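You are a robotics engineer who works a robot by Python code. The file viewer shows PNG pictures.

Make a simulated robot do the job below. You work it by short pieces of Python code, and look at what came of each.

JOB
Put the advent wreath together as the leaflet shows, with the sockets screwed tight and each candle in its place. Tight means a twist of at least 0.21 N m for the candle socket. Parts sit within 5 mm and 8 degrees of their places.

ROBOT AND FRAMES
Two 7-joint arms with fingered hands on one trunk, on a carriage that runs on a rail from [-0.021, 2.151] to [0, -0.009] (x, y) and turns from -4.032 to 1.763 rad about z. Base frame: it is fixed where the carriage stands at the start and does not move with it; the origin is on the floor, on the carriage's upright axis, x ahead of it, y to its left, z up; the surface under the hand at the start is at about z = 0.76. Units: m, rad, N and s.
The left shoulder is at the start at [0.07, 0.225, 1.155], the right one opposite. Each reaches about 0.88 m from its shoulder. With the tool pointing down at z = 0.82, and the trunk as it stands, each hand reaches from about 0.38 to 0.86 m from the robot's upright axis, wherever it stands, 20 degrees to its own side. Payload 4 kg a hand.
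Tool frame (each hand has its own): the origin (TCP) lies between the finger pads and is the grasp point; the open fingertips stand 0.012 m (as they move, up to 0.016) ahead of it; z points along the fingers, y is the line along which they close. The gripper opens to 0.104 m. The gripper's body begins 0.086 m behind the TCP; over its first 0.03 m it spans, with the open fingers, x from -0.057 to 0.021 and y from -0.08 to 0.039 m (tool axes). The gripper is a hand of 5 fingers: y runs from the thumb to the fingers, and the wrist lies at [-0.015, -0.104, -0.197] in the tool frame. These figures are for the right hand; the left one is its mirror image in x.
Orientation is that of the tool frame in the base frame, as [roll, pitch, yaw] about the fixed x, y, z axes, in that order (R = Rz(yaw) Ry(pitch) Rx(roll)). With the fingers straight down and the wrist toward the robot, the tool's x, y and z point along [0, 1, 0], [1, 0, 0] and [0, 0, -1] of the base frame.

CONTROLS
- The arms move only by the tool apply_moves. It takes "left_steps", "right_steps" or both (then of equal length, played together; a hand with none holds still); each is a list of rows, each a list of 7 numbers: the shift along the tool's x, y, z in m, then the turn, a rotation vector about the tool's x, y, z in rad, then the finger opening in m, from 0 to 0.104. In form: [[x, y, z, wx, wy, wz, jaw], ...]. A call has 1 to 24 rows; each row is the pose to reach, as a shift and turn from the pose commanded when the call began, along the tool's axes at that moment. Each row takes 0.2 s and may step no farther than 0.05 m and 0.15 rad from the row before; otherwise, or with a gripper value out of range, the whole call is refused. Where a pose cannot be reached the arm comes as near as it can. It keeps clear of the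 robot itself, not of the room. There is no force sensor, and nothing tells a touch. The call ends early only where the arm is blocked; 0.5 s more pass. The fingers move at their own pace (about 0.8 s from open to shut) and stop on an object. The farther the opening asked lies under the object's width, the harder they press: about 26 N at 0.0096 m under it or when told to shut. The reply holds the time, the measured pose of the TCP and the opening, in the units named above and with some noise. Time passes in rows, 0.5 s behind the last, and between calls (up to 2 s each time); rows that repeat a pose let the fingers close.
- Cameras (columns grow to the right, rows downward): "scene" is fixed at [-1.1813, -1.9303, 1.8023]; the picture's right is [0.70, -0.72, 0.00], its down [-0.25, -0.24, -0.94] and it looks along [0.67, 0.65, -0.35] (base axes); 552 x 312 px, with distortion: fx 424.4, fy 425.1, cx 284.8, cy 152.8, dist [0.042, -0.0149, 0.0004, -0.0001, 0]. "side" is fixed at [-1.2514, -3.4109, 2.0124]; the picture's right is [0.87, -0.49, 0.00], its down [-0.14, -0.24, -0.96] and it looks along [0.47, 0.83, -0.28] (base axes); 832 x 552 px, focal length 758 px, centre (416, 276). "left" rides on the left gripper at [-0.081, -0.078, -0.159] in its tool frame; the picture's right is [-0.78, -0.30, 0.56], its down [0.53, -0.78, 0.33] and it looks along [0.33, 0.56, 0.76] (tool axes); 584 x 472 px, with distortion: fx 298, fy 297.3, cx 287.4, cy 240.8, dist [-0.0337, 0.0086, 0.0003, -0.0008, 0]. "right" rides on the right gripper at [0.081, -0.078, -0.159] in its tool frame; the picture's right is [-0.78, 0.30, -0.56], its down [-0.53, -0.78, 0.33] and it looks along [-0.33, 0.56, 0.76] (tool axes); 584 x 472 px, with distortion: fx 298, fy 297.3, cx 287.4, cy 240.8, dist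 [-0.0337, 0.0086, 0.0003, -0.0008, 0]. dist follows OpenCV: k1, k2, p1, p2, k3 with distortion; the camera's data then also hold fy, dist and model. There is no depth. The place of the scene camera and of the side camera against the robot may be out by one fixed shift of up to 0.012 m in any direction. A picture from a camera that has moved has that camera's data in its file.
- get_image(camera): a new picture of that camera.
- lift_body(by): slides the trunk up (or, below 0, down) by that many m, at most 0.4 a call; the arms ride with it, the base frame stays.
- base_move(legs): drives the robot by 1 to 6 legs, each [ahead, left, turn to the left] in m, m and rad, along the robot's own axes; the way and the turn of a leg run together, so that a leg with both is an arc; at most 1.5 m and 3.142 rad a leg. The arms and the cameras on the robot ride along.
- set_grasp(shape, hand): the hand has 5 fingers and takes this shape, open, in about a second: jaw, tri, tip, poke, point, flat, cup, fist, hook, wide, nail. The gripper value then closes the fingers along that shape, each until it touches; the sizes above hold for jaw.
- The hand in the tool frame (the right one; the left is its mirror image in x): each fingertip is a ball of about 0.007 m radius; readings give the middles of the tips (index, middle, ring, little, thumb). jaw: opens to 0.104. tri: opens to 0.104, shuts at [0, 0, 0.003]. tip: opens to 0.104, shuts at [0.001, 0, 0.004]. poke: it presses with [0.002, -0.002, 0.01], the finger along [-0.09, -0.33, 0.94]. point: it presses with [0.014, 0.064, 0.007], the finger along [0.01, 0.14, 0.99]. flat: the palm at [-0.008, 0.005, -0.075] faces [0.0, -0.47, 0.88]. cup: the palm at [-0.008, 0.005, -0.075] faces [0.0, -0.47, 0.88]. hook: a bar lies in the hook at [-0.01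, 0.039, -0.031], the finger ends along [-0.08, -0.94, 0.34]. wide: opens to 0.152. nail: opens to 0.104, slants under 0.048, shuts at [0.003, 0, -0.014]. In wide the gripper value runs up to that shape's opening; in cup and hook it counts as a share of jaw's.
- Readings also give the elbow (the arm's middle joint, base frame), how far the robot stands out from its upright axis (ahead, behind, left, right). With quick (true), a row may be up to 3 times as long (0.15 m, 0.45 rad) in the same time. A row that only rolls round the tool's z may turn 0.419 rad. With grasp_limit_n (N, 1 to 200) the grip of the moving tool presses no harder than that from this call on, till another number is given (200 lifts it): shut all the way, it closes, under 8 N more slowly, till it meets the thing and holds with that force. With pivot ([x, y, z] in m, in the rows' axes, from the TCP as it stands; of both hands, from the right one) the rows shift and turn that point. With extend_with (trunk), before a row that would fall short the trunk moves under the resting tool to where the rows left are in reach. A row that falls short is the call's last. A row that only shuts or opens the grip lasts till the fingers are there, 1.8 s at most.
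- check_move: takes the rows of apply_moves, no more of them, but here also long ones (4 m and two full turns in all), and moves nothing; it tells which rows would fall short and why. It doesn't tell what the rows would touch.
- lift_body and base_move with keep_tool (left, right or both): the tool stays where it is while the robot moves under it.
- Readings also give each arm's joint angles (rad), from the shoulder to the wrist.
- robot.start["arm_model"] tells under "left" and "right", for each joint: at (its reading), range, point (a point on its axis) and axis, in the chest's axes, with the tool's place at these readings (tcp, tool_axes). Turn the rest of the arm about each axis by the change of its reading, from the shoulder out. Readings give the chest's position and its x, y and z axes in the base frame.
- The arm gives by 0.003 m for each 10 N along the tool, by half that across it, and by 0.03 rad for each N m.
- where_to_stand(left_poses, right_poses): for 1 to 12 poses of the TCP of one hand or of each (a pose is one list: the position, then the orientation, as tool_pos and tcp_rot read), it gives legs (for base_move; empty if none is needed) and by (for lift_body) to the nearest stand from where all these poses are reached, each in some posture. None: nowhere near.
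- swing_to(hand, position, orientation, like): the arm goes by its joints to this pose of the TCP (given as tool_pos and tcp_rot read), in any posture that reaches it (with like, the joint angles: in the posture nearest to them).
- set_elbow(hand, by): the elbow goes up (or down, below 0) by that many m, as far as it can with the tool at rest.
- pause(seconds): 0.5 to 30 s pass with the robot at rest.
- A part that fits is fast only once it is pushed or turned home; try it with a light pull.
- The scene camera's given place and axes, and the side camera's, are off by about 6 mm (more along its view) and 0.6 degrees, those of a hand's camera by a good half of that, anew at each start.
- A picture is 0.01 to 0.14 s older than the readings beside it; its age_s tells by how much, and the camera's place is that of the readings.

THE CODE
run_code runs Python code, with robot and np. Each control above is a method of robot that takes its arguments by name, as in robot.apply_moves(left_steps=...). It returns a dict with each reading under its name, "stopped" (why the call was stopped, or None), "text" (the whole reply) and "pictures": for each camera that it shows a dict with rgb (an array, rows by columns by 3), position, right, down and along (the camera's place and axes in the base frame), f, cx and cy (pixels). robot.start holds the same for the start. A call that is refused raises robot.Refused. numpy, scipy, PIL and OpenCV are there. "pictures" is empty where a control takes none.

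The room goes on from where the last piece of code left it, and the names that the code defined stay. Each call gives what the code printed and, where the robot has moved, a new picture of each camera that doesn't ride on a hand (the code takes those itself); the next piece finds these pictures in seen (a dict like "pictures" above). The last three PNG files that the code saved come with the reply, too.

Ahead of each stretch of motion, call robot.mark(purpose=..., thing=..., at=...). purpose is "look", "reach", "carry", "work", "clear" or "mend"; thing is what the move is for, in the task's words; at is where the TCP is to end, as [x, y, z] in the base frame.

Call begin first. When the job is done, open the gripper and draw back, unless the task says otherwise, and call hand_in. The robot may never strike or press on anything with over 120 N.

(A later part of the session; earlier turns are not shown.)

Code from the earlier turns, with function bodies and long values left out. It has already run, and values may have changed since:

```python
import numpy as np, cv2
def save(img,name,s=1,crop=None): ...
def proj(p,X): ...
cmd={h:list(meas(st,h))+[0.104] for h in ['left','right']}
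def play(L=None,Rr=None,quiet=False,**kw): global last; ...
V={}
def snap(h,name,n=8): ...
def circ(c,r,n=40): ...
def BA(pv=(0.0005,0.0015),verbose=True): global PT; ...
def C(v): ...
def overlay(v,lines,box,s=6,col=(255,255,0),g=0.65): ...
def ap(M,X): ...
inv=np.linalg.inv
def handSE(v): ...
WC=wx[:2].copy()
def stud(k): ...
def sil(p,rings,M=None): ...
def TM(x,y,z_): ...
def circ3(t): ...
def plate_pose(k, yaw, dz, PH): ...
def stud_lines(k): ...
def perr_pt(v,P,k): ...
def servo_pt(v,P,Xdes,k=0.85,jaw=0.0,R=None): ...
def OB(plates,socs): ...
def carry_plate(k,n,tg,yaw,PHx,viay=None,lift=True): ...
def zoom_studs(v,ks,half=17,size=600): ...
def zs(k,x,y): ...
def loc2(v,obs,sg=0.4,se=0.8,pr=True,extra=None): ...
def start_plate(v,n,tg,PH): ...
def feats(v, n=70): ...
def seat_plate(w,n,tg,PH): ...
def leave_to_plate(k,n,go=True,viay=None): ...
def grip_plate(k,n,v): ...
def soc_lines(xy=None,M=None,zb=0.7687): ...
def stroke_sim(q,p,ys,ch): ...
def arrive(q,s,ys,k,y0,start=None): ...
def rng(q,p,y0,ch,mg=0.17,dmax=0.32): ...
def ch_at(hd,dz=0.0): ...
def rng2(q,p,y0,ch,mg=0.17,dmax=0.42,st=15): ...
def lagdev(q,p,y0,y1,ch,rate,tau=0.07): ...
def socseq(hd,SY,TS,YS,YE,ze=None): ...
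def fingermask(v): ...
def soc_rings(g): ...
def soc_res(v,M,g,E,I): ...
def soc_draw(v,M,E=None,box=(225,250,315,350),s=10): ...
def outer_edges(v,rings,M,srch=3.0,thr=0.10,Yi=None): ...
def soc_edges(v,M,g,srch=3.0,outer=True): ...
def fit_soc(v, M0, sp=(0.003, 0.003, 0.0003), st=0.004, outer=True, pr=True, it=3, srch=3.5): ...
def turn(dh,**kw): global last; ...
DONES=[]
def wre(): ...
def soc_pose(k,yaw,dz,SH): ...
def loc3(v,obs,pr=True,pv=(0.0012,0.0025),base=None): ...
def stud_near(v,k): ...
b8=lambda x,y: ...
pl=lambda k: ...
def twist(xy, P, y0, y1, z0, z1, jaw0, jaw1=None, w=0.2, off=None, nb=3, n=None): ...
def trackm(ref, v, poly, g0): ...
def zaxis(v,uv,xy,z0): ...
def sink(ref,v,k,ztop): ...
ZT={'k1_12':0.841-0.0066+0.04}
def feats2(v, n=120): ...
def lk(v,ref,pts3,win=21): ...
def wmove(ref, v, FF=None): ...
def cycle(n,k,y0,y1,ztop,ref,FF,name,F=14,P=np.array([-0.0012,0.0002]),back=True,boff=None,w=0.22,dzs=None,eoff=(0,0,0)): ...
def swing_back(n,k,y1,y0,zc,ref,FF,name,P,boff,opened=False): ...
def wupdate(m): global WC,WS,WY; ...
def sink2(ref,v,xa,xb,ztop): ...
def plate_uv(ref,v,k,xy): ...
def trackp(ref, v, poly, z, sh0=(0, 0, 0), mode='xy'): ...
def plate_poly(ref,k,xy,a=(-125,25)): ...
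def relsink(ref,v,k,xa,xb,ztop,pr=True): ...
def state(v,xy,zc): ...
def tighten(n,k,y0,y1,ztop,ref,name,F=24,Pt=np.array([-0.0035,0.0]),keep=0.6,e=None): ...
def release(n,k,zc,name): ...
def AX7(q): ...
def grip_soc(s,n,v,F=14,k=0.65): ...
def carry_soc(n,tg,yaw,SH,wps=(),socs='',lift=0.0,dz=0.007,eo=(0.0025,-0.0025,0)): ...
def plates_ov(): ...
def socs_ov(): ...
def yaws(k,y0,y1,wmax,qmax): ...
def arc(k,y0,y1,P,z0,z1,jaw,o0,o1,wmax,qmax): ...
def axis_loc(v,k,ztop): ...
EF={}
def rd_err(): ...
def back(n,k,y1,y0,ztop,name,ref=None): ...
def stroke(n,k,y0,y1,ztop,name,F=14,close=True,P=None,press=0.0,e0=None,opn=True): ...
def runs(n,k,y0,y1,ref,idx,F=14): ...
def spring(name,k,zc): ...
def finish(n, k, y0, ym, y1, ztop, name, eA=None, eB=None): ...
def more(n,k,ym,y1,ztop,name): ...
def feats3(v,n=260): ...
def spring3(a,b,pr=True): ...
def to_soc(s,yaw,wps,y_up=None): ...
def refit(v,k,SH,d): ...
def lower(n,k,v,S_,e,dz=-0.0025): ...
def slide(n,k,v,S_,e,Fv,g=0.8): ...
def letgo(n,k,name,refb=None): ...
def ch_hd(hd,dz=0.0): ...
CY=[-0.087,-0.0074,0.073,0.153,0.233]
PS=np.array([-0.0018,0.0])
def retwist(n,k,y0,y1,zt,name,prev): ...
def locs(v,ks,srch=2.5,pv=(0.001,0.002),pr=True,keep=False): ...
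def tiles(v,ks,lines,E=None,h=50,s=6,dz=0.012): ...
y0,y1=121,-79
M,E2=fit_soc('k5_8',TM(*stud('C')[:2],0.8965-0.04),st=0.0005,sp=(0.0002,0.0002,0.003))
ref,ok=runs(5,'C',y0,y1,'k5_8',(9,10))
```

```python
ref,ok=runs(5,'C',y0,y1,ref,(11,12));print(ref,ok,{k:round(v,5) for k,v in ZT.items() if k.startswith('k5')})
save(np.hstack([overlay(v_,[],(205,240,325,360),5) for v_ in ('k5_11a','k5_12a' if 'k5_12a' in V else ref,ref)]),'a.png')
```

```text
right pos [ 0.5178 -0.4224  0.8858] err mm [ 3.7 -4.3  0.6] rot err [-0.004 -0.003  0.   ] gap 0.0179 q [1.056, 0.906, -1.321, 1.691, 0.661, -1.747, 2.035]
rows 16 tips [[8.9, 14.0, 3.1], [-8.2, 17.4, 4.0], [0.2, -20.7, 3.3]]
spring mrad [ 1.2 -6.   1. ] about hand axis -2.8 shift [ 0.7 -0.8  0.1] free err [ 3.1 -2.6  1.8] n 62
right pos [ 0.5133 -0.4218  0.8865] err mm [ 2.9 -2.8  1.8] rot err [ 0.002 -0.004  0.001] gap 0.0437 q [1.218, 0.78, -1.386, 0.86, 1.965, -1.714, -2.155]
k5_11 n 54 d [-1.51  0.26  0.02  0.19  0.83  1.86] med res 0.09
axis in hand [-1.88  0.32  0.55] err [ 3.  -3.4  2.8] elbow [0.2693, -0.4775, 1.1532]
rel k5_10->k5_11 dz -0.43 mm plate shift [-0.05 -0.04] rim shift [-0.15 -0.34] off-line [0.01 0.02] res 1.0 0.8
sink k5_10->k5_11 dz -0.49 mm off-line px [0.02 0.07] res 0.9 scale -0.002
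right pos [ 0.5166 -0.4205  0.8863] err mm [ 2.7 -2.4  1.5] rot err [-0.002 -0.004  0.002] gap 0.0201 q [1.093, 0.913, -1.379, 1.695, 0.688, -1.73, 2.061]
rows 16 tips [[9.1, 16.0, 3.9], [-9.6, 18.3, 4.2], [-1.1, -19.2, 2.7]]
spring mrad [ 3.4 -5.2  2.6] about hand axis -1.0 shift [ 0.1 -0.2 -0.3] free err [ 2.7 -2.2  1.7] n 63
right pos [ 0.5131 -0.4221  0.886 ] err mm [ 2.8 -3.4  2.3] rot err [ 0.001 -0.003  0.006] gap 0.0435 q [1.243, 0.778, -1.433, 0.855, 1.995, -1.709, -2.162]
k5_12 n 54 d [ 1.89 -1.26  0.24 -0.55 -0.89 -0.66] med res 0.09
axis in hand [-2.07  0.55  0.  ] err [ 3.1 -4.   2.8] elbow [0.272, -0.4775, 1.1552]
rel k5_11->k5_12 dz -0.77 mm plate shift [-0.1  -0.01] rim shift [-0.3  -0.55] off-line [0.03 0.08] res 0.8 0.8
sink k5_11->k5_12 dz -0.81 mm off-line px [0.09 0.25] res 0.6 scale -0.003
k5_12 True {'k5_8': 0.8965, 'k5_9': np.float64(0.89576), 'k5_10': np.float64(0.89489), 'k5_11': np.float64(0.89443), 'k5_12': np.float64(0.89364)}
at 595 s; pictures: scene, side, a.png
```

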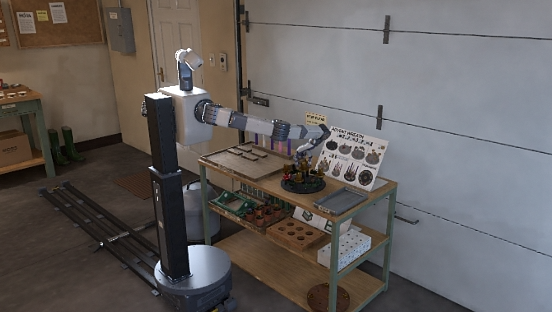

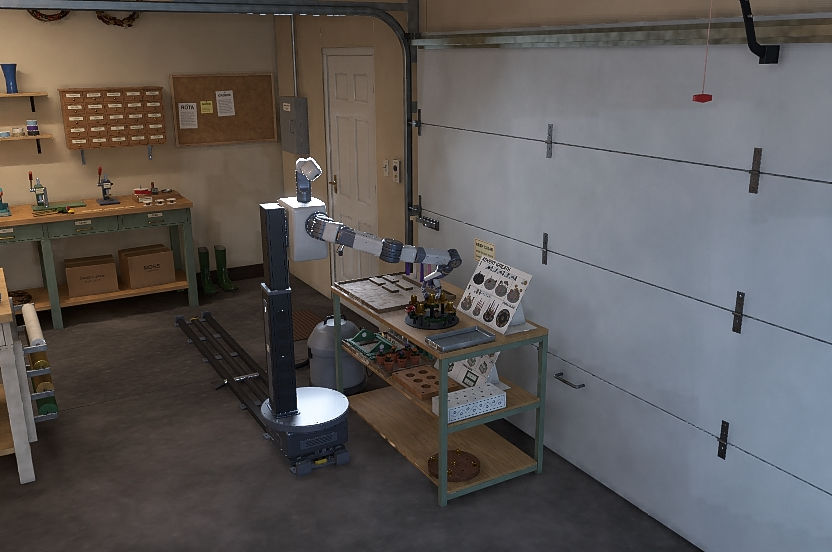

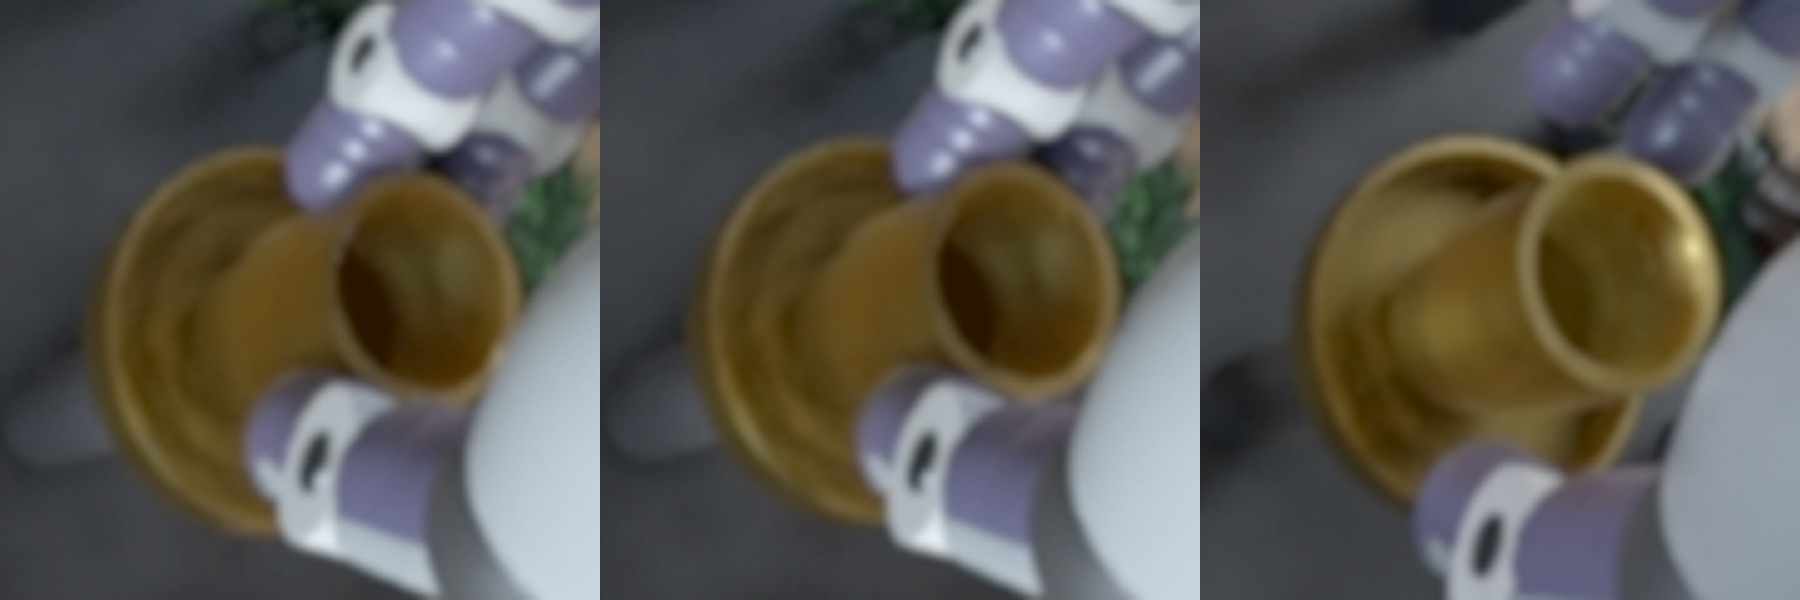

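```python
def eeC(y): return EF['C',121]+(EF['C',-79]-EF['C',121])*(y-121)/(-200)
ym=-8;EF['C',ym]=eeC(ym)+np.array([0,0.0002,0])
r=stroke(5,'C',y0,ym,ZT[ref],'k5_13m',opn=False)
save(np.hstack([overlay(v_,[],(205,240,325,360),5) for v_ in ('k5_12a','k5_13ma')]),'a.png')
```

```text
right pos [ 0.5154 -0.4192  0.8846] err mm [ 3.1 -2.7  0.7] rot err [-0.001 -0.006  0.003] gap 0.018 q [1.141, 1.237, -1.527, 1.824, 0.789, -0.798, 0.962]
rows 11 tips [[9.6, 15.0, 4.2], [-8.9, 17.6, 4.8], [-2.6, -20.1, 2.8]]
at 599 s; pictures: scene, side, a.png
```

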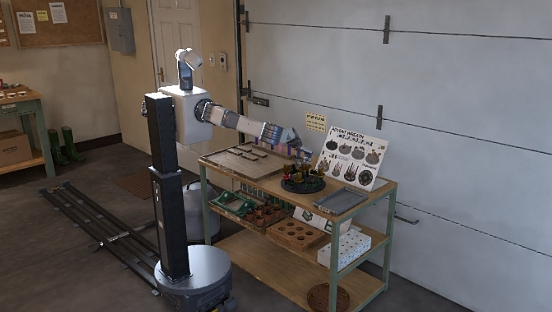

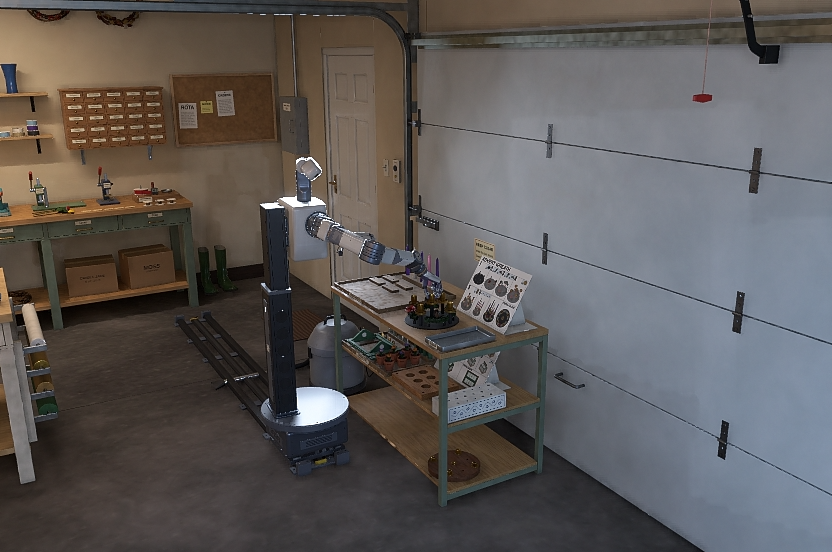

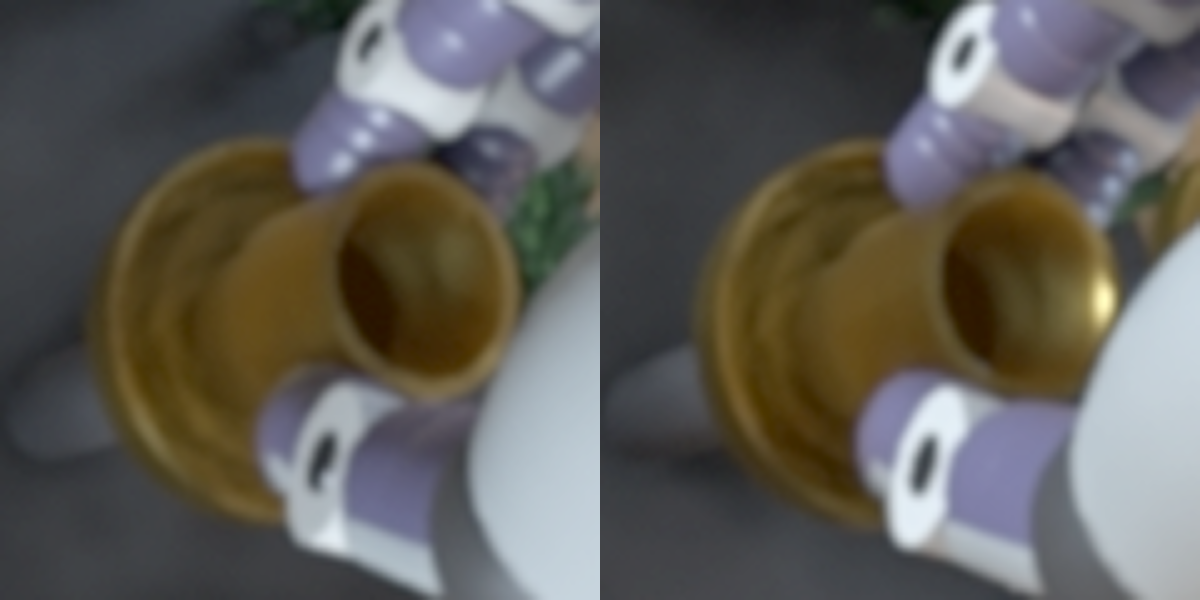

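```python
ym2=-40;EF['C',ym2]=eeC(ym2);zt=0.8932;zc=zt-0.0072
tw=arc('C',ym,ym2,PS,zc,zc,0.0,-EF['C',ym],-EF['C',ym2],0.2,0.4)
r=play(Rr=tw,grasp_limit_n=14);snap('right','k5_14ma',10);print(len(tw),np.round(np.array(r['right_fingertips'])[[0,1,4]]*1e3,1).tolist())
save(np.hstack([overlay(v_,[],(205,240,325,360),5) for v_ in ('k5_13ma','k5_14ma')]),'a.png')
```

```text
right pos [ 0.5174 -0.4195  0.8855] err mm [ 4.2 -2.5  1.5] rot err [-0.001 -0.007  0.003] gap 0.0176 q [1.107, 1.117, -1.473, 1.848, 0.607, -1.239, 1.562]
4 [[10.2, 12.8, 3.9], [-8.6, 17.2, 4.6], [-4.0, -18.6, 2.9]]
at 600 s; pictures: scene, side, a.png
```

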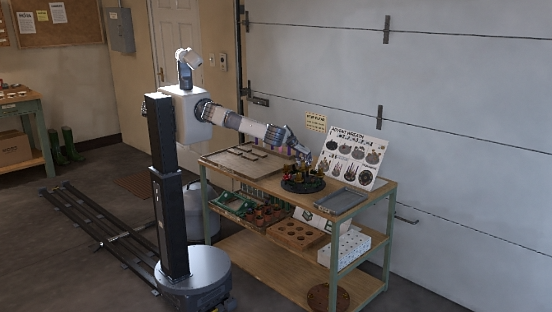

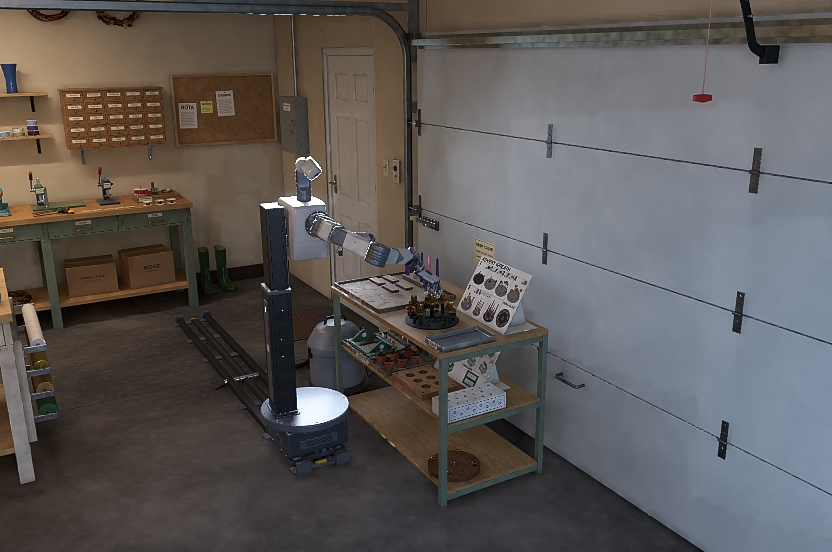

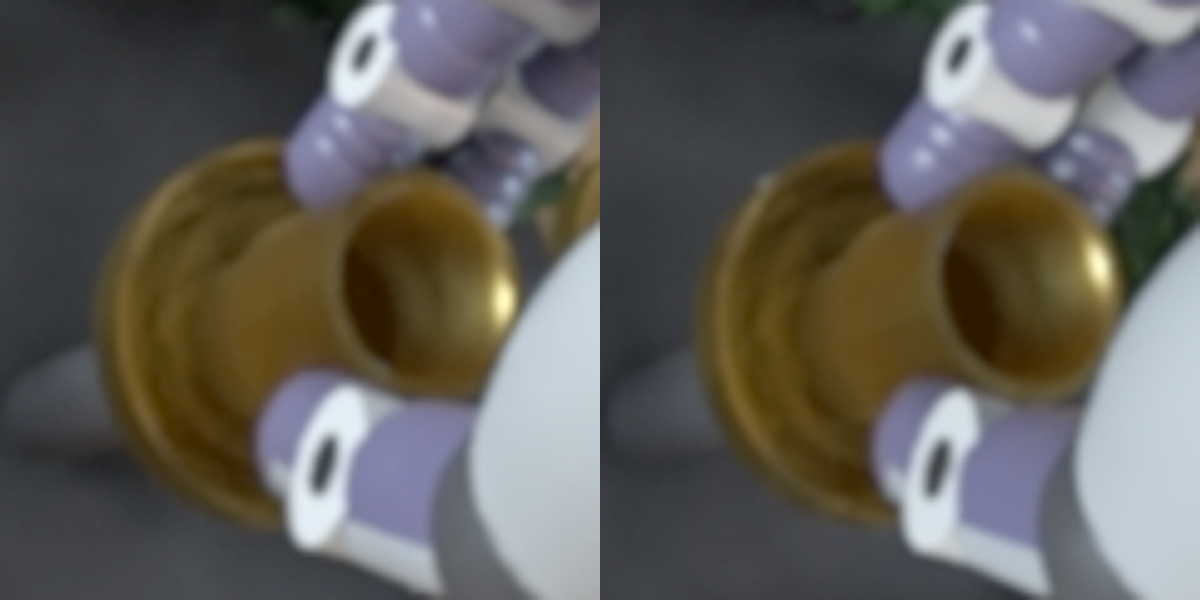

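```python
c=cmd['right'];k='C';xy=stud(k)[:2];prev='k5_14m'
robot.mark(purpose='work',thing='tighten candle socket 5',at=np.r_[xy,zc].round(3).tolist())
r=play(Rr=[[c[0],c[1],0.042]]);snap('right',prev+'b',12);w,d=spring3(prev+'a',prev+'b')
im=axis_loc(prev+'b',k,zt);save(im,'b.png');e=handSE(prev+'b')[:3,3]-c[0];print('axis',np.round(ap(inv(handSE(prev+'b')),np.r_[xy,zc])*1e3,2),'free err',np.round(e*1e3,1))
```

```text
right pos [ 0.5177 -0.42    0.8861] err mm [ 4.5 -3.   2.1] rot err [-0.001 -0.005 -0.001] gap 0.0424 q [1.108, 1.115, -1.473, 1.847, 0.609, -1.244, 1.562]
k5_14ma n 129 rot [ 1.1 -2.5  4.2] shift [-0.54  1.04 -0.76] sd rot [0.26 0.22 0.18] med px 0.09
k5_14ma n 162 rot [ 0.6 -2.3  4.1] shift [-0.56  1.01 -0.64] sd rot [0.18 0.12 0.14] med px 0.11
   readings rot [ 1. -1.  4.] shift [-0.2  0.6 -0.6]
k5_14mb camera shift [0.19 0.04 0.  ] n 3 24
axis [-2.28 -1.55 -0.19] free err [ 4.3 -3.4  1.8]
at 602 s; pictures: scene, side, b.png
```

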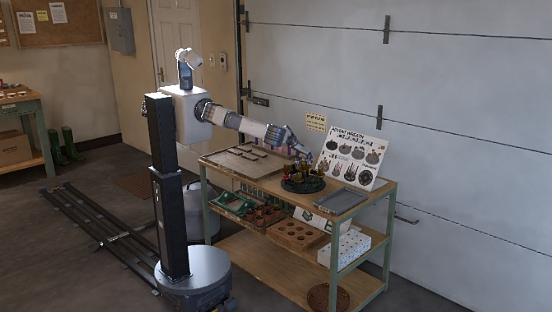

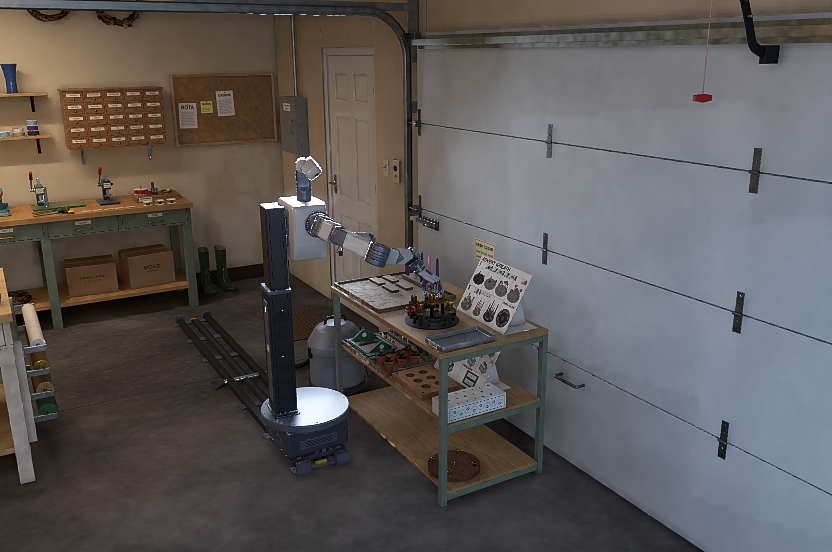

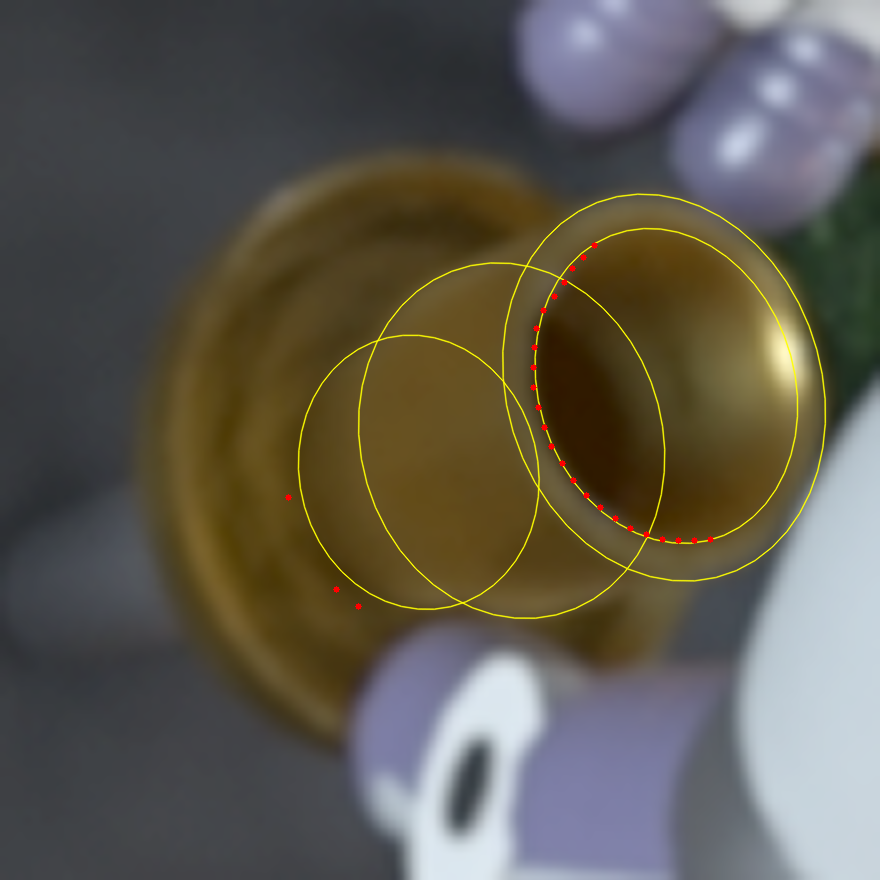

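```python
Pt=np.array([-0.003,0.0]);ya,yb=-40,-76;name='u5'
p0=np.r_[xy,zc]-c[1]@np.r_[Pt,0]-e;pre=[[p0,c[1],0.036],[p0,c[1],0.0]]
keep=cmd['right'];cmd['right']=pre[-1];e_end=0.5*e+0.5*np.array([0.003,-0.0025,0.0018])
try: tw=arc(k,ya,yb,Pt,zc,zc,0.0,-e,-e_end,0.15,0.35)
finally: cmd['right']=keep
r=play(Rr=pre+tw,grasp_limit_n=200);snap('right',name+'a',10);print(np.round(np.array(r['right_fingertips'])[[0,1,4]]*1e3,1).tolist())
save(np.hstack([overlay(v_,[],(205,240,325,360),5) for v_ in (prev+'a',prev+'b',name+'a')]),'a.png')
```

```text
right pos [ 0.5219 -0.4166  0.8852] err mm [7.8 0.9 1. ] rot err [-0.002 -0.007  0.014] gap 0.0178 q [1.129, 0.923, -1.428, 1.709, 0.693, -1.681, 2.03]
[[8.8, 11.2, 3.8], [-9.0, 19.7, 4.3], [-5.3, -16.4, 2.2]]
at 604 s; pictures: scene, side, a.png
```

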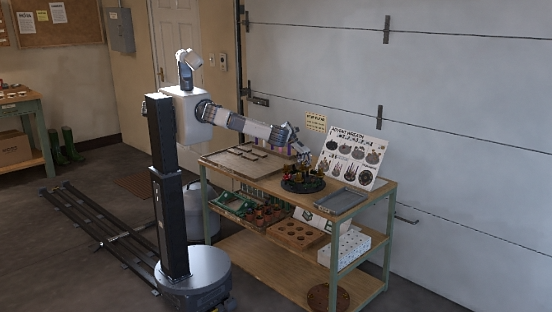

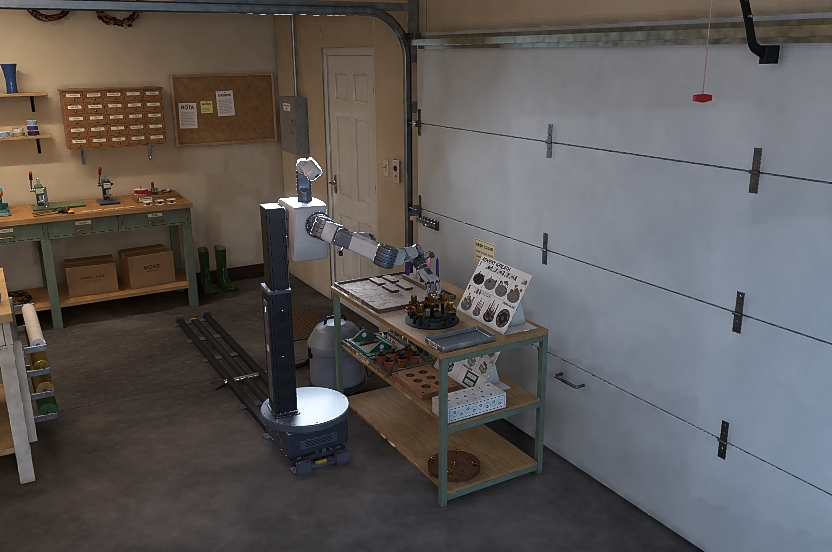

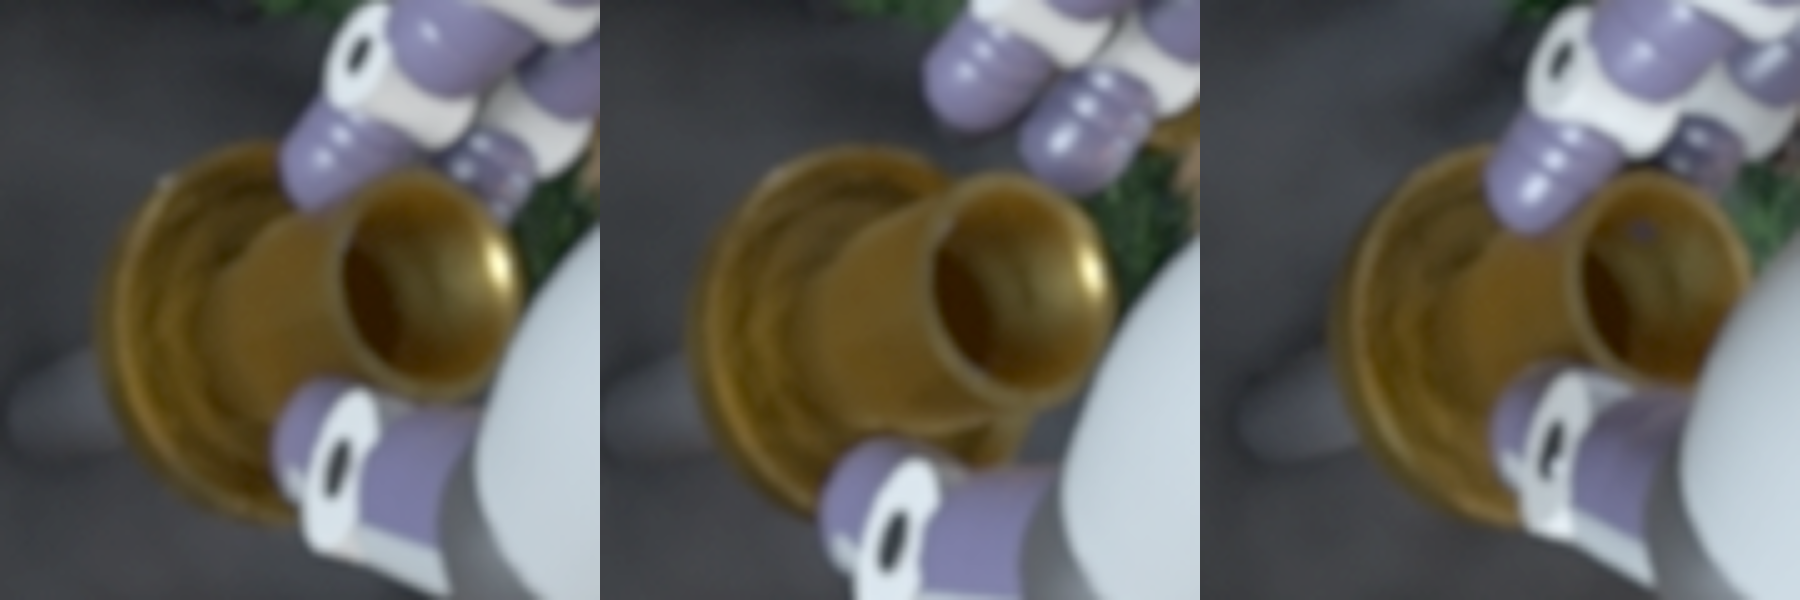

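```python
w=letgo(5,'C','u5')
DONES.append('C')
v='u5b';E=locs(v,['NL','FL','C','NR','FR'])
save(overlay(v,plates_ov()+socs_ov()+[circ([*WC,0.766],0.1327,80)],(0,0,584,472),2),'a.png')
```

```text
right pos [ 0.517  -0.4194  0.8865] err mm [ 2.9 -1.9  2.3] rot err [-0.001 -0.003 -0.004] gap 0.0473 q [1.127, 0.927, -1.426, 1.709, 0.698, -1.689, 2.039]
u5a n 87 rot [ 1.2 -2.5 19.8] shift [-4.19  1.98 -0.29] sd rot [0.26 0.47 0.23] med px 0.17
u5a n 151 rot [ 2.  -1.5 19.6] shift [-4.28  2.05 -0.25] sd rot [0.14 0.09 0.15] med px 0.13
   readings rot [ 1.9 -3.  18. ] shift [-5.4  1.5 -1.3]
twist about 0.65 N m dq [-2.  4.  2.  0.  5. -8.  9.]
NL index 472 is out of bounds for axis 0 with size 472
NL index 472 is out of bounds for axis 0 with size 472
u5b dv [ 0.32  0.89 -0.86 -0.33 -0.11 -5.85] {'FL': (15, 0.12), 'C': (21, 0.1), 'FR': (25, 0.1)}
at 606 s; pictures: scene, side, c.png, a.png
```

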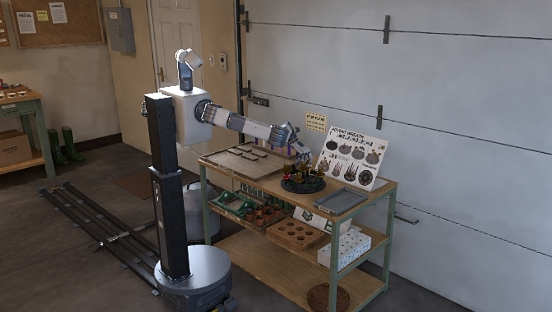

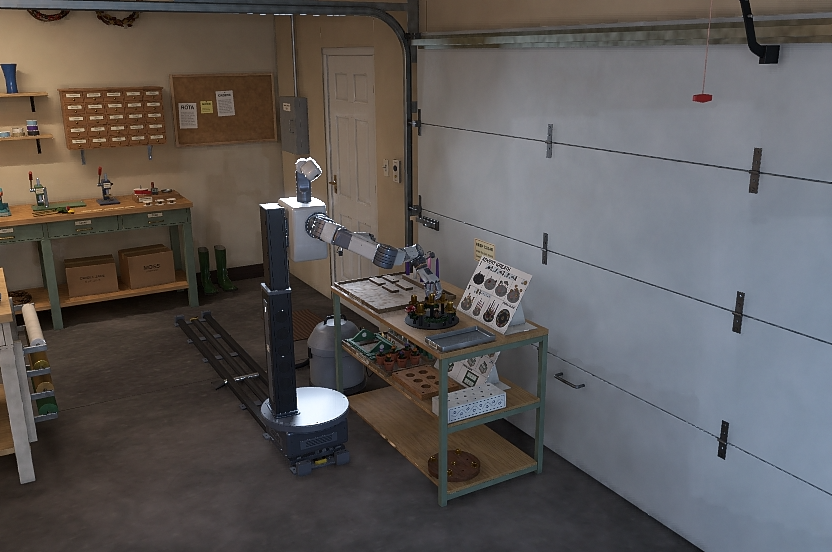

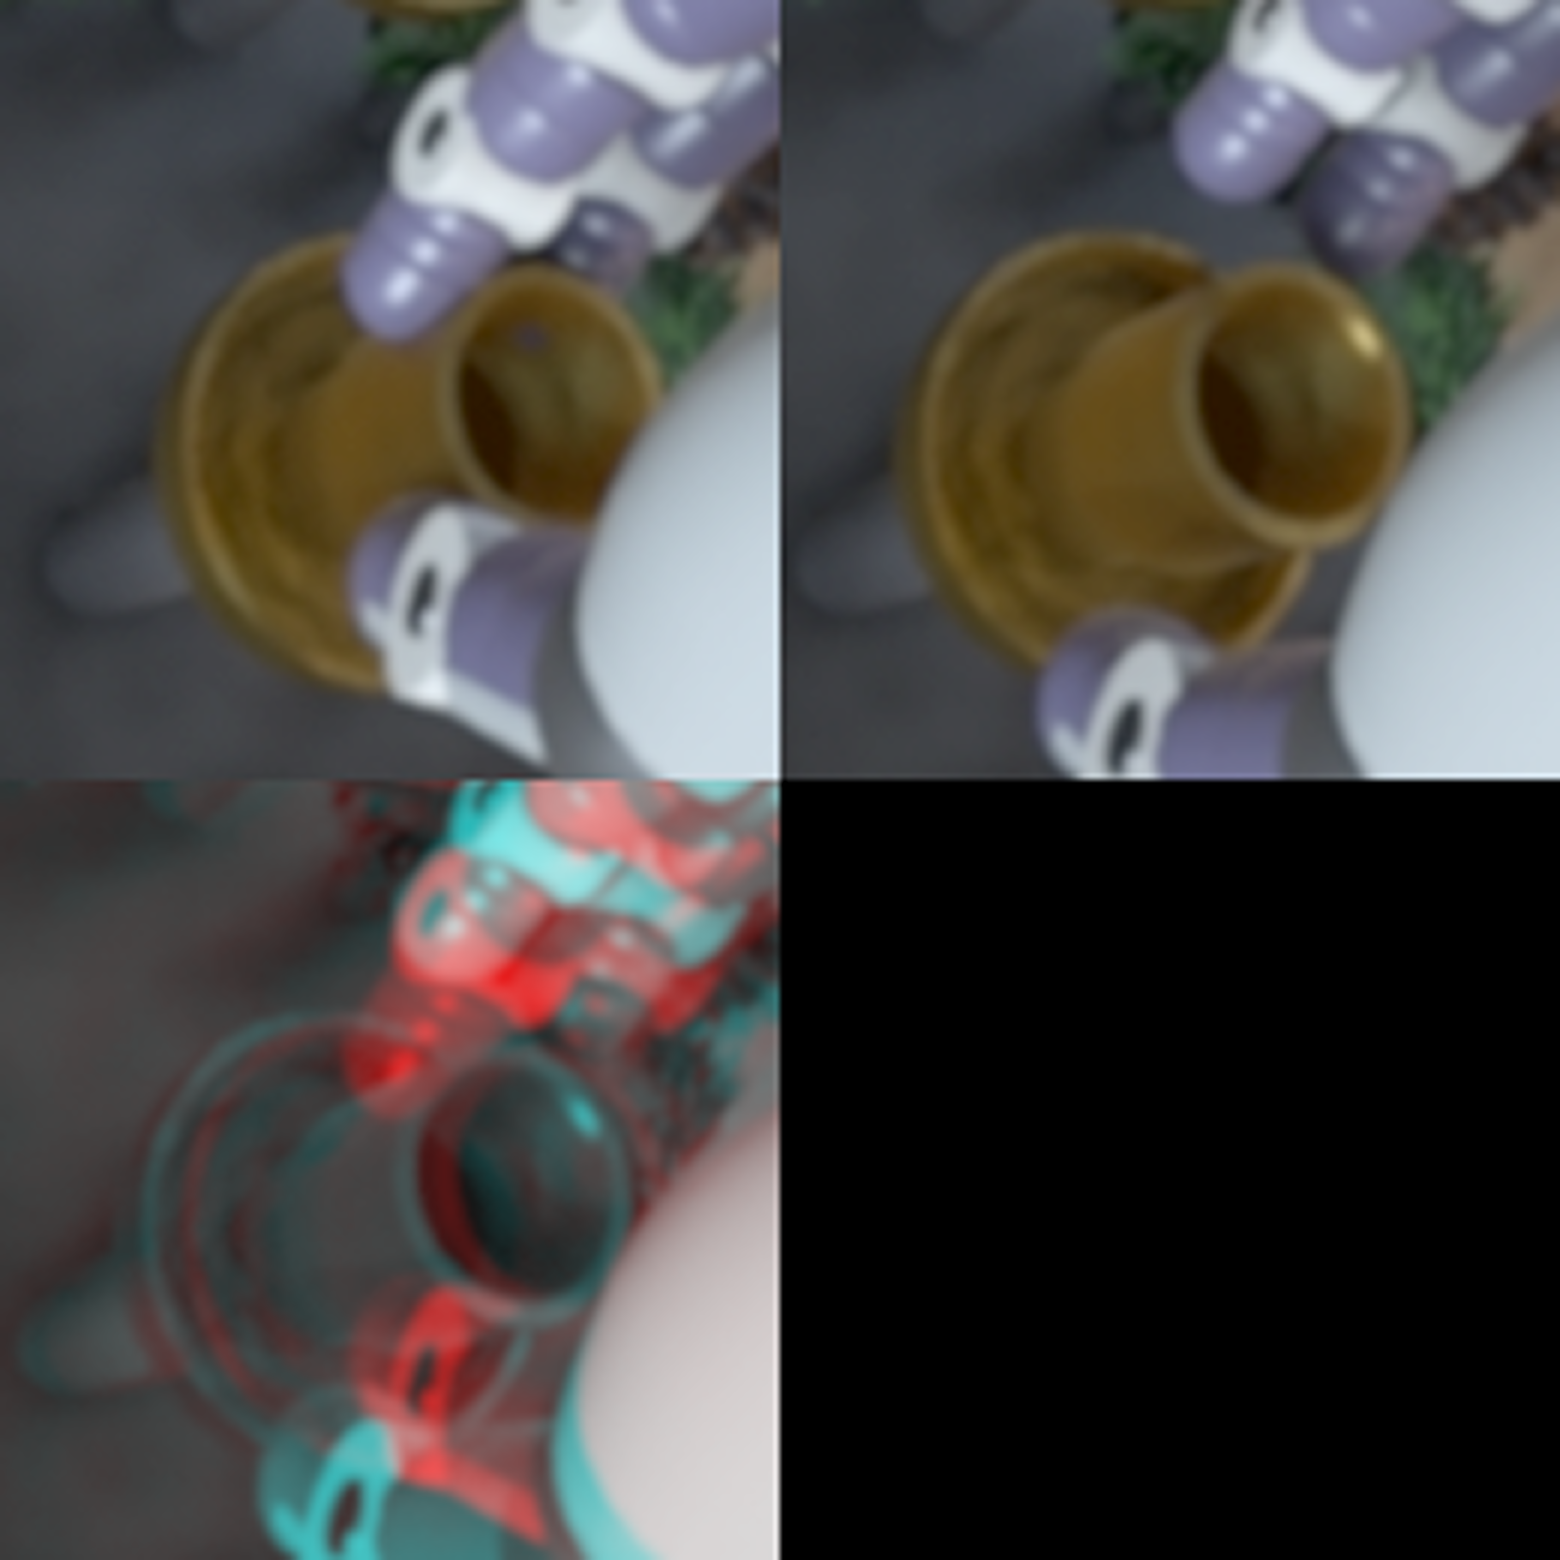

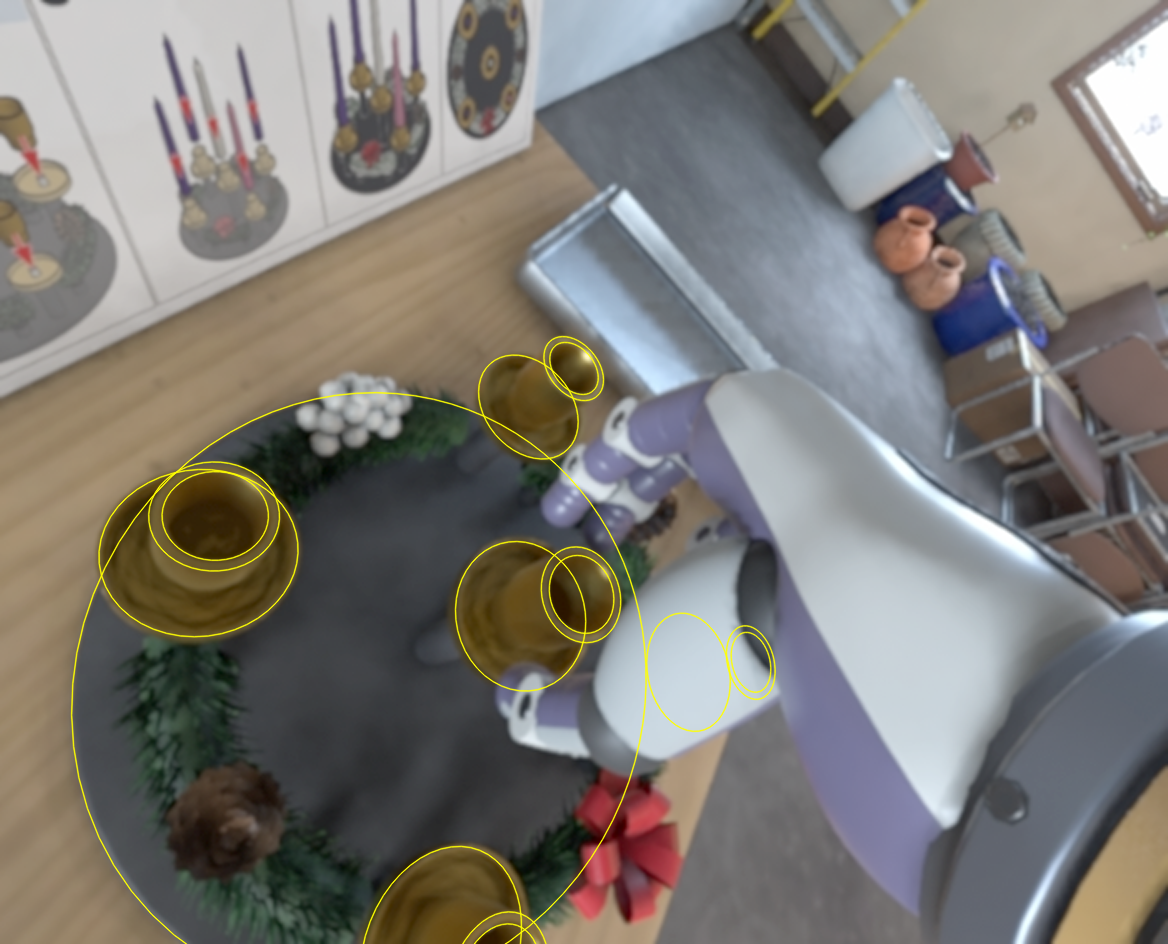

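```python
import io,contextlib
names=[k[:-1] for k in V if k.endswith('a') and k[:-1]+'b' in V and V[k].get('hand')=='right' and (k[0] in 'ktuvw')]
RES={}
for nm in names:
    a,b=nm+'a',nm+'b'
    if np.linalg.norm(V[a]['cmd'][0]-V[b]['cmd'][0])>1e-4 or np.linalg.norm(V[a]['cmd'][1]-V[b]['cmd'][1])>1e-3: continue
    try:
        with contextlib.redirect_stdout(io.StringIO()): w,d=spring3(a,b)
        R_=V[a]['cmd'][1];yw=np.degrees(np.arctan2(R_[1,1],R_[0,1]));RES[nm]=(w,d,yw,V[a]['cmd'][0])
        print('%-8s yaw %5.0f pos'%(nm,yw),np.round(V[a]['cmd'][0][:2],2),'rot',np.round(np.array(w)*1e3,1),'shift',np.round(np.array(d)*1e3,2),'thumb x %.1f'%(V[a]['tips'][4,0]*1e3))
    except Exception as ex: print(nm,'fail',ex)
```

```text
t1_4     yaw    22 pos [ 0.6  -0.37] rot [ 4.3 -8.3  9.9] shift [-5.77  1.32 -0.8 ] thumb x -4.8
k2_8     yaw   -52 pos [ 0.47 -0.33] rot [ 0.9 -0.9  0.2] shift [2.33 0.16 2.27] thumb x -1.6
k2_9     yaw   -52 pos [ 0.47 -0.33] rot [-0.3 -7.5  0.5] shift [ 0.88 -1.07 -1.02] thumb x -1.1
k2_10    yaw   -52 pos [ 0.47 -0.33] rot [-2.5 -4.3 -3.1] shift [ 1.14 -0.02 -0.81] thumb x -0.9
k2_11    yaw   -52 pos [ 0.47 -0.33] rot [ 0.3 -0.5 -2.6] shift [-0.11 -0.54 -1.11] thumb x 1.0
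k2_12    yaw   -52 pos [ 0.47 -0.33] rot [ 2.2 -7.   1. ] shift [-0.05 -0.05 -0.69] thumb x -0.6
t2       yaw   -22 pos [ 0.46 -0.32] rot [-1.4 -1.5  4.5] shift [-0.39  1.28 -0.34] thumb x -5.1
u2       yaw   -54 pos [ 0.47 -0.33] rot [ 2.6 -4.4 11.8] shift [-3.38  0.19  0.36] thumb x -5.4
k3_8     yaw  -105 pos [ 0.43 -0.47] rot [-0.9  0.9 -1.4] shift [ 2.05 -0.9   0.01] thumb x -0.8
k3_9     yaw  -105 pos [ 0.42 -0.47] rot [ 1.2  0.1 -3.5] shift [0.42 0.91 0.13] thumb x -1.4
k3_10    yaw  -105 pos [ 0.42 -0.47] rot [ 0.2 -0.7 -0.1] shift [-0.58  0.8   1.01] thumb x 0.1
k3_11    yaw  -105 pos [ 0.42 -0.47] rot [ 1.5 -1.  -5.4] shift [-0.66  0.6   0.2 ] thumb x -0.5
t3       yaw   -62 pos [ 0.42 -0.47] rot [ 2.2 -3.9 11.5] shift [-1.89  0.69  0.72] thumb x -6.9
k4_8     yaw  -120 pos [ 0.56 -0.51] rot [ 1.7 -2.  -0.5] shift [ 0.78 -1.18  1.97] thumb x 0.0
k4_9     yaw  -120 pos [ 0.56 -0.51] rot [ 9.4 -5.3  1.6] shift [ 0.35 -1.17 -0.46] thumb x 0.3
k4_10    yaw  -120 pos [ 0.56 -0.51] rot [ 1.4  0.  -3.3] shift [ 0.22 -0.93 -0.07] thumb x -0.6
k4_11    yaw  -120 pos [ 0.56 -0.51] rot [ 2.6 -2.6 -0.6] shift [ 0.27 -0.91 -0.86] thumb x -0.4
k4_12    yaw  -120 pos [ 0.56 -0.51] rot [ 5.1 -5.7  3.4] shift [ 0.36 -1.12 -1.04] thumb x -1.5
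k4_13    yaw  -120 pos [ 0.56 -0.51] rot [ 1.5  1.  -4. ] shift [ 0.27 -0.41 -0.34] thumb x -0.8
t4       yaw   -85 pos [ 0.56 -0.51] rot [ 5.1 -5.9 -1.6] shift [-3.66 -3.96 -0.82] thumb x 12.0
u4m      yaw    10 pos [ 0.56 -0.51] rot [0.4 1.1 1.7] shift [ 2.08  0.18 -0.85] thumb x -7.6
u4       yaw   -24 pos [ 0.56 -0.51] rot [ 2.8 -4.  11.7] shift [-4.13  1.29 -0.34] thumb x -4.0
k5_8     yaw   -79 pos [ 0.51 -0.42] rot [-0.9 -1.9  5.5] shift [0.2  0.15 1.73] thumb x -0.5
k5_9     yaw   -79 pos [ 0.51 -0.42] rot [ 5.4 -6.5 -1.8] shift [ 0.76 -1.75 -0.34] thumb x -1.0
k5_10    yaw   -79 pos [ 0.51 -0.42] rot [-1.  -2.8  0.7] shift [ 2.35 -0.71 -0.57] thumb x 0.5
k5_11    yaw   -79 pos [ 0.51 -0.42] rot [ 0.9 -6.6  1.1] shift [ 0.77 -0.77  0.04] thumb x 0.2
k5_12    yaw   -79 pos [ 0.51 -0.42] rot [ 2.9 -6.1  2.7] shift [ 0.13 -0.18 -0.35] thumb x -1.1
k5_14m   yaw   -40 pos [ 0.51 -0.42] rot [ 0.6 -2.3  4.1] shift [-0.56  1.01 -0.64] thumb x -4.0
u5       yaw   -76 pos [ 0.51 -0.42] rot [ 2.  -1.5 19.6] shift [-4.28  2.05 -0.25] thumb x -5.3
at 606 s; pictures: none, as the robot has not moved
```

```python
print(CY,{k:np.round(v,4) for k,v in PT.items() if k[0]=='w'})
vis=[]
for v in V:
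    if 'hand' not in V[v] or V[v]['hand'] not in ('left','right'): continue
    try: p=C(v)
    except Exception: continue
    n=[]
    for i,y in enumerate(CY):
        P=np.array([[0.744,y,0.80],[0.744,y,0.975]]);z=(P-p['position'])@np.array(p['along']);u=proj(p,P)
        if (z>0.05).all() and (u>5).all() and (u[:,0]<579).all() and (u[:,1]<467).all() and (np.linalg.norm(P-p['position'],axis=1)/z<1.7).all(): n.append(i+1)
    if n and np.linalg.norm(p['position']-[0.744,0.07,0.88])<0.55: vis.append((v,V[v]['hand'][0],n))
print(vis)
```

```text
[-0.087, -0.0074, 0.073, 0.153, 0.233] {'w1': array([ 0.7458, -0.087 ,  0.9747]), 'w2': array([ 0.7454, -0.0074,  0.9746]), 'w3': array([0.7444, 0.0729, 0.9746]), 'w4': array([0.7429, 0.1533, 0.9749])}
[('l0', 'l', [1, 2, 3, 4, 5]), ('l1', 'l', [4, 5]), ('r3', 'r', [1, 2, 3]), ('r4', 'r', [1, 2, 3, 4]), ('s2A', 'r', [1, 2]), ('s2B', 'r', [1, 2]), ('s2C', 'r', [1, 2, 3]), ('s2D', 'r', [2]), ('s2E', 'r', [1, 2]), ('s2F', 'r', [1, 2]), ('s2G', 'r', [1, 2, 3]), ('b1', 'r', [4, 5]), ('b2', 'r', [5]), ('b3', 'r', [5]), ('b4', 'r', [3, 4, 5]), ('c1', 'r', [4]), ('c2', 'r', [4]), ('c3', 'r', [2, 3, 4, 5]), ('c4', 'r', [2, 3, 4, 5]), ('d1', 'r', [1, 2]), ('d3', 'r', [1, 2, 3, 4]), ('e1', 'l', [1, 2]), ('d4', 'r', [1, 2, 3, 4]), ('e2', 'l', [1]), ('d5', 'r', [1, 2, 3, 4, 5]), ('e3', 'l', [1]), ('d6', 'r', [1, 2, 3, 4, 5]), ('e4', 'l', [1, 2]), ('d7', 'r', [1, 2, 3, 4, 5]), ('e5', 'l', [1, 2]), ('d8', 'r', [1, 2, 3, 4, 5]), ('e6', 'l', [1, 2]), ('e7', 'l', [1, 2]), ('e8', 'l', [1, 2]), ('e9', 'l', [1, 2]), ('e10', 'l', [1, 2]), ('e11', 'l', [1, 2]), ('e12', 'l', [1, 2]), ('g5', 'r', [1, 2, 3, 4]), ('f2', 'l', [1]), ('f3', 'l', [1]), ('g6', 'r', [1, 2, 3, 4]), ('f4', 'l', [1]), ('g7', 'r', [1, 2, 3, 4]), ('f5', 'l', [1, 2]), ('g8', 'r', [1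, 2, 3, 4, 5]), ('f6', 'l', [1, 2]), ('g9', 'r', [1, 2, 3, 4, 5]), ('f7', 'l', [1, 2]), ('g10', 'r', [1, 2, 3, 4, 5]), ('f8', 'l', [1, 2]), ('f9', 'l', [1, 2]), ('f10', 'l', [1, 2]), ('f11', 'l', [1, 2]), ('f12', 'l', [1, 2]), ('p3', 'r', [2]), ('p4', 'r', [2]), ('q2_1', 'r', [5]), ('q2_2b', 'r', [5]), ('k1_3', 'r', [5]), ('k1_4', 'r', [1, 2, 3, 4]), ('k3_1', 'r', [1, 2]), ('k3_2', 'r', [2]), ('k4_1', 'r', [1])]
at 606 s; pictures: none, as the robot has not moved
```

```python
CP=[np.array([0.7458,-0.087]),np.array([0.7454,-0.0074]),np.array([0.7444,0.0729]),np.array([0.7429,0.1533]),np.array([0.742,0.233])]
CG=[(0.0,0.011),(0.165,0.009),(0.192,0.002)]
def rev_outline(v,rings,M):
    u,idx=sil(C(v),rings,M);return u[np.r_[idx,idx[0]]]
def draw_uv(v,polys,box,s,pts=None,g=0.65):
    im=overlay(v,[],box,s,g=g)
    for u in polys:
        uv=(np.asarray(u,float)-[box[0],box[1]]+.5)*s-.5;cv2.polylines(im,[np.round(uv*16).astype(np.int32)],False,(255,255,0),1,cv2.LINE_AA,4)
    if pts is not None:
        for e in pts: cv2.circle(im,tuple(np.round((e-box[:2]+.5)*s-.5).astype(int)),2,(255,0,0),-1)
    return im
vs=['k3_1','k4_1','k5_1','k1_4','r4','c3']
ims=[draw_uv(v,[rev_outline(v,CG,TM(*p,0.775)) for p in CP[:4]],(0,0,584,472),1) for v in vs]
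save(np.vstack([np.hstack(ims[:3]),np.hstack(ims[3:])]),'a.png')
save(draw_uv('k4_1',[rev_outline('k4_1',CG,TM(*p,0.775)) for p in CP[:2]],(100,0,584,300),3),'b.png')
```

```text
at 606 s; pictures: a.png, b.png
```

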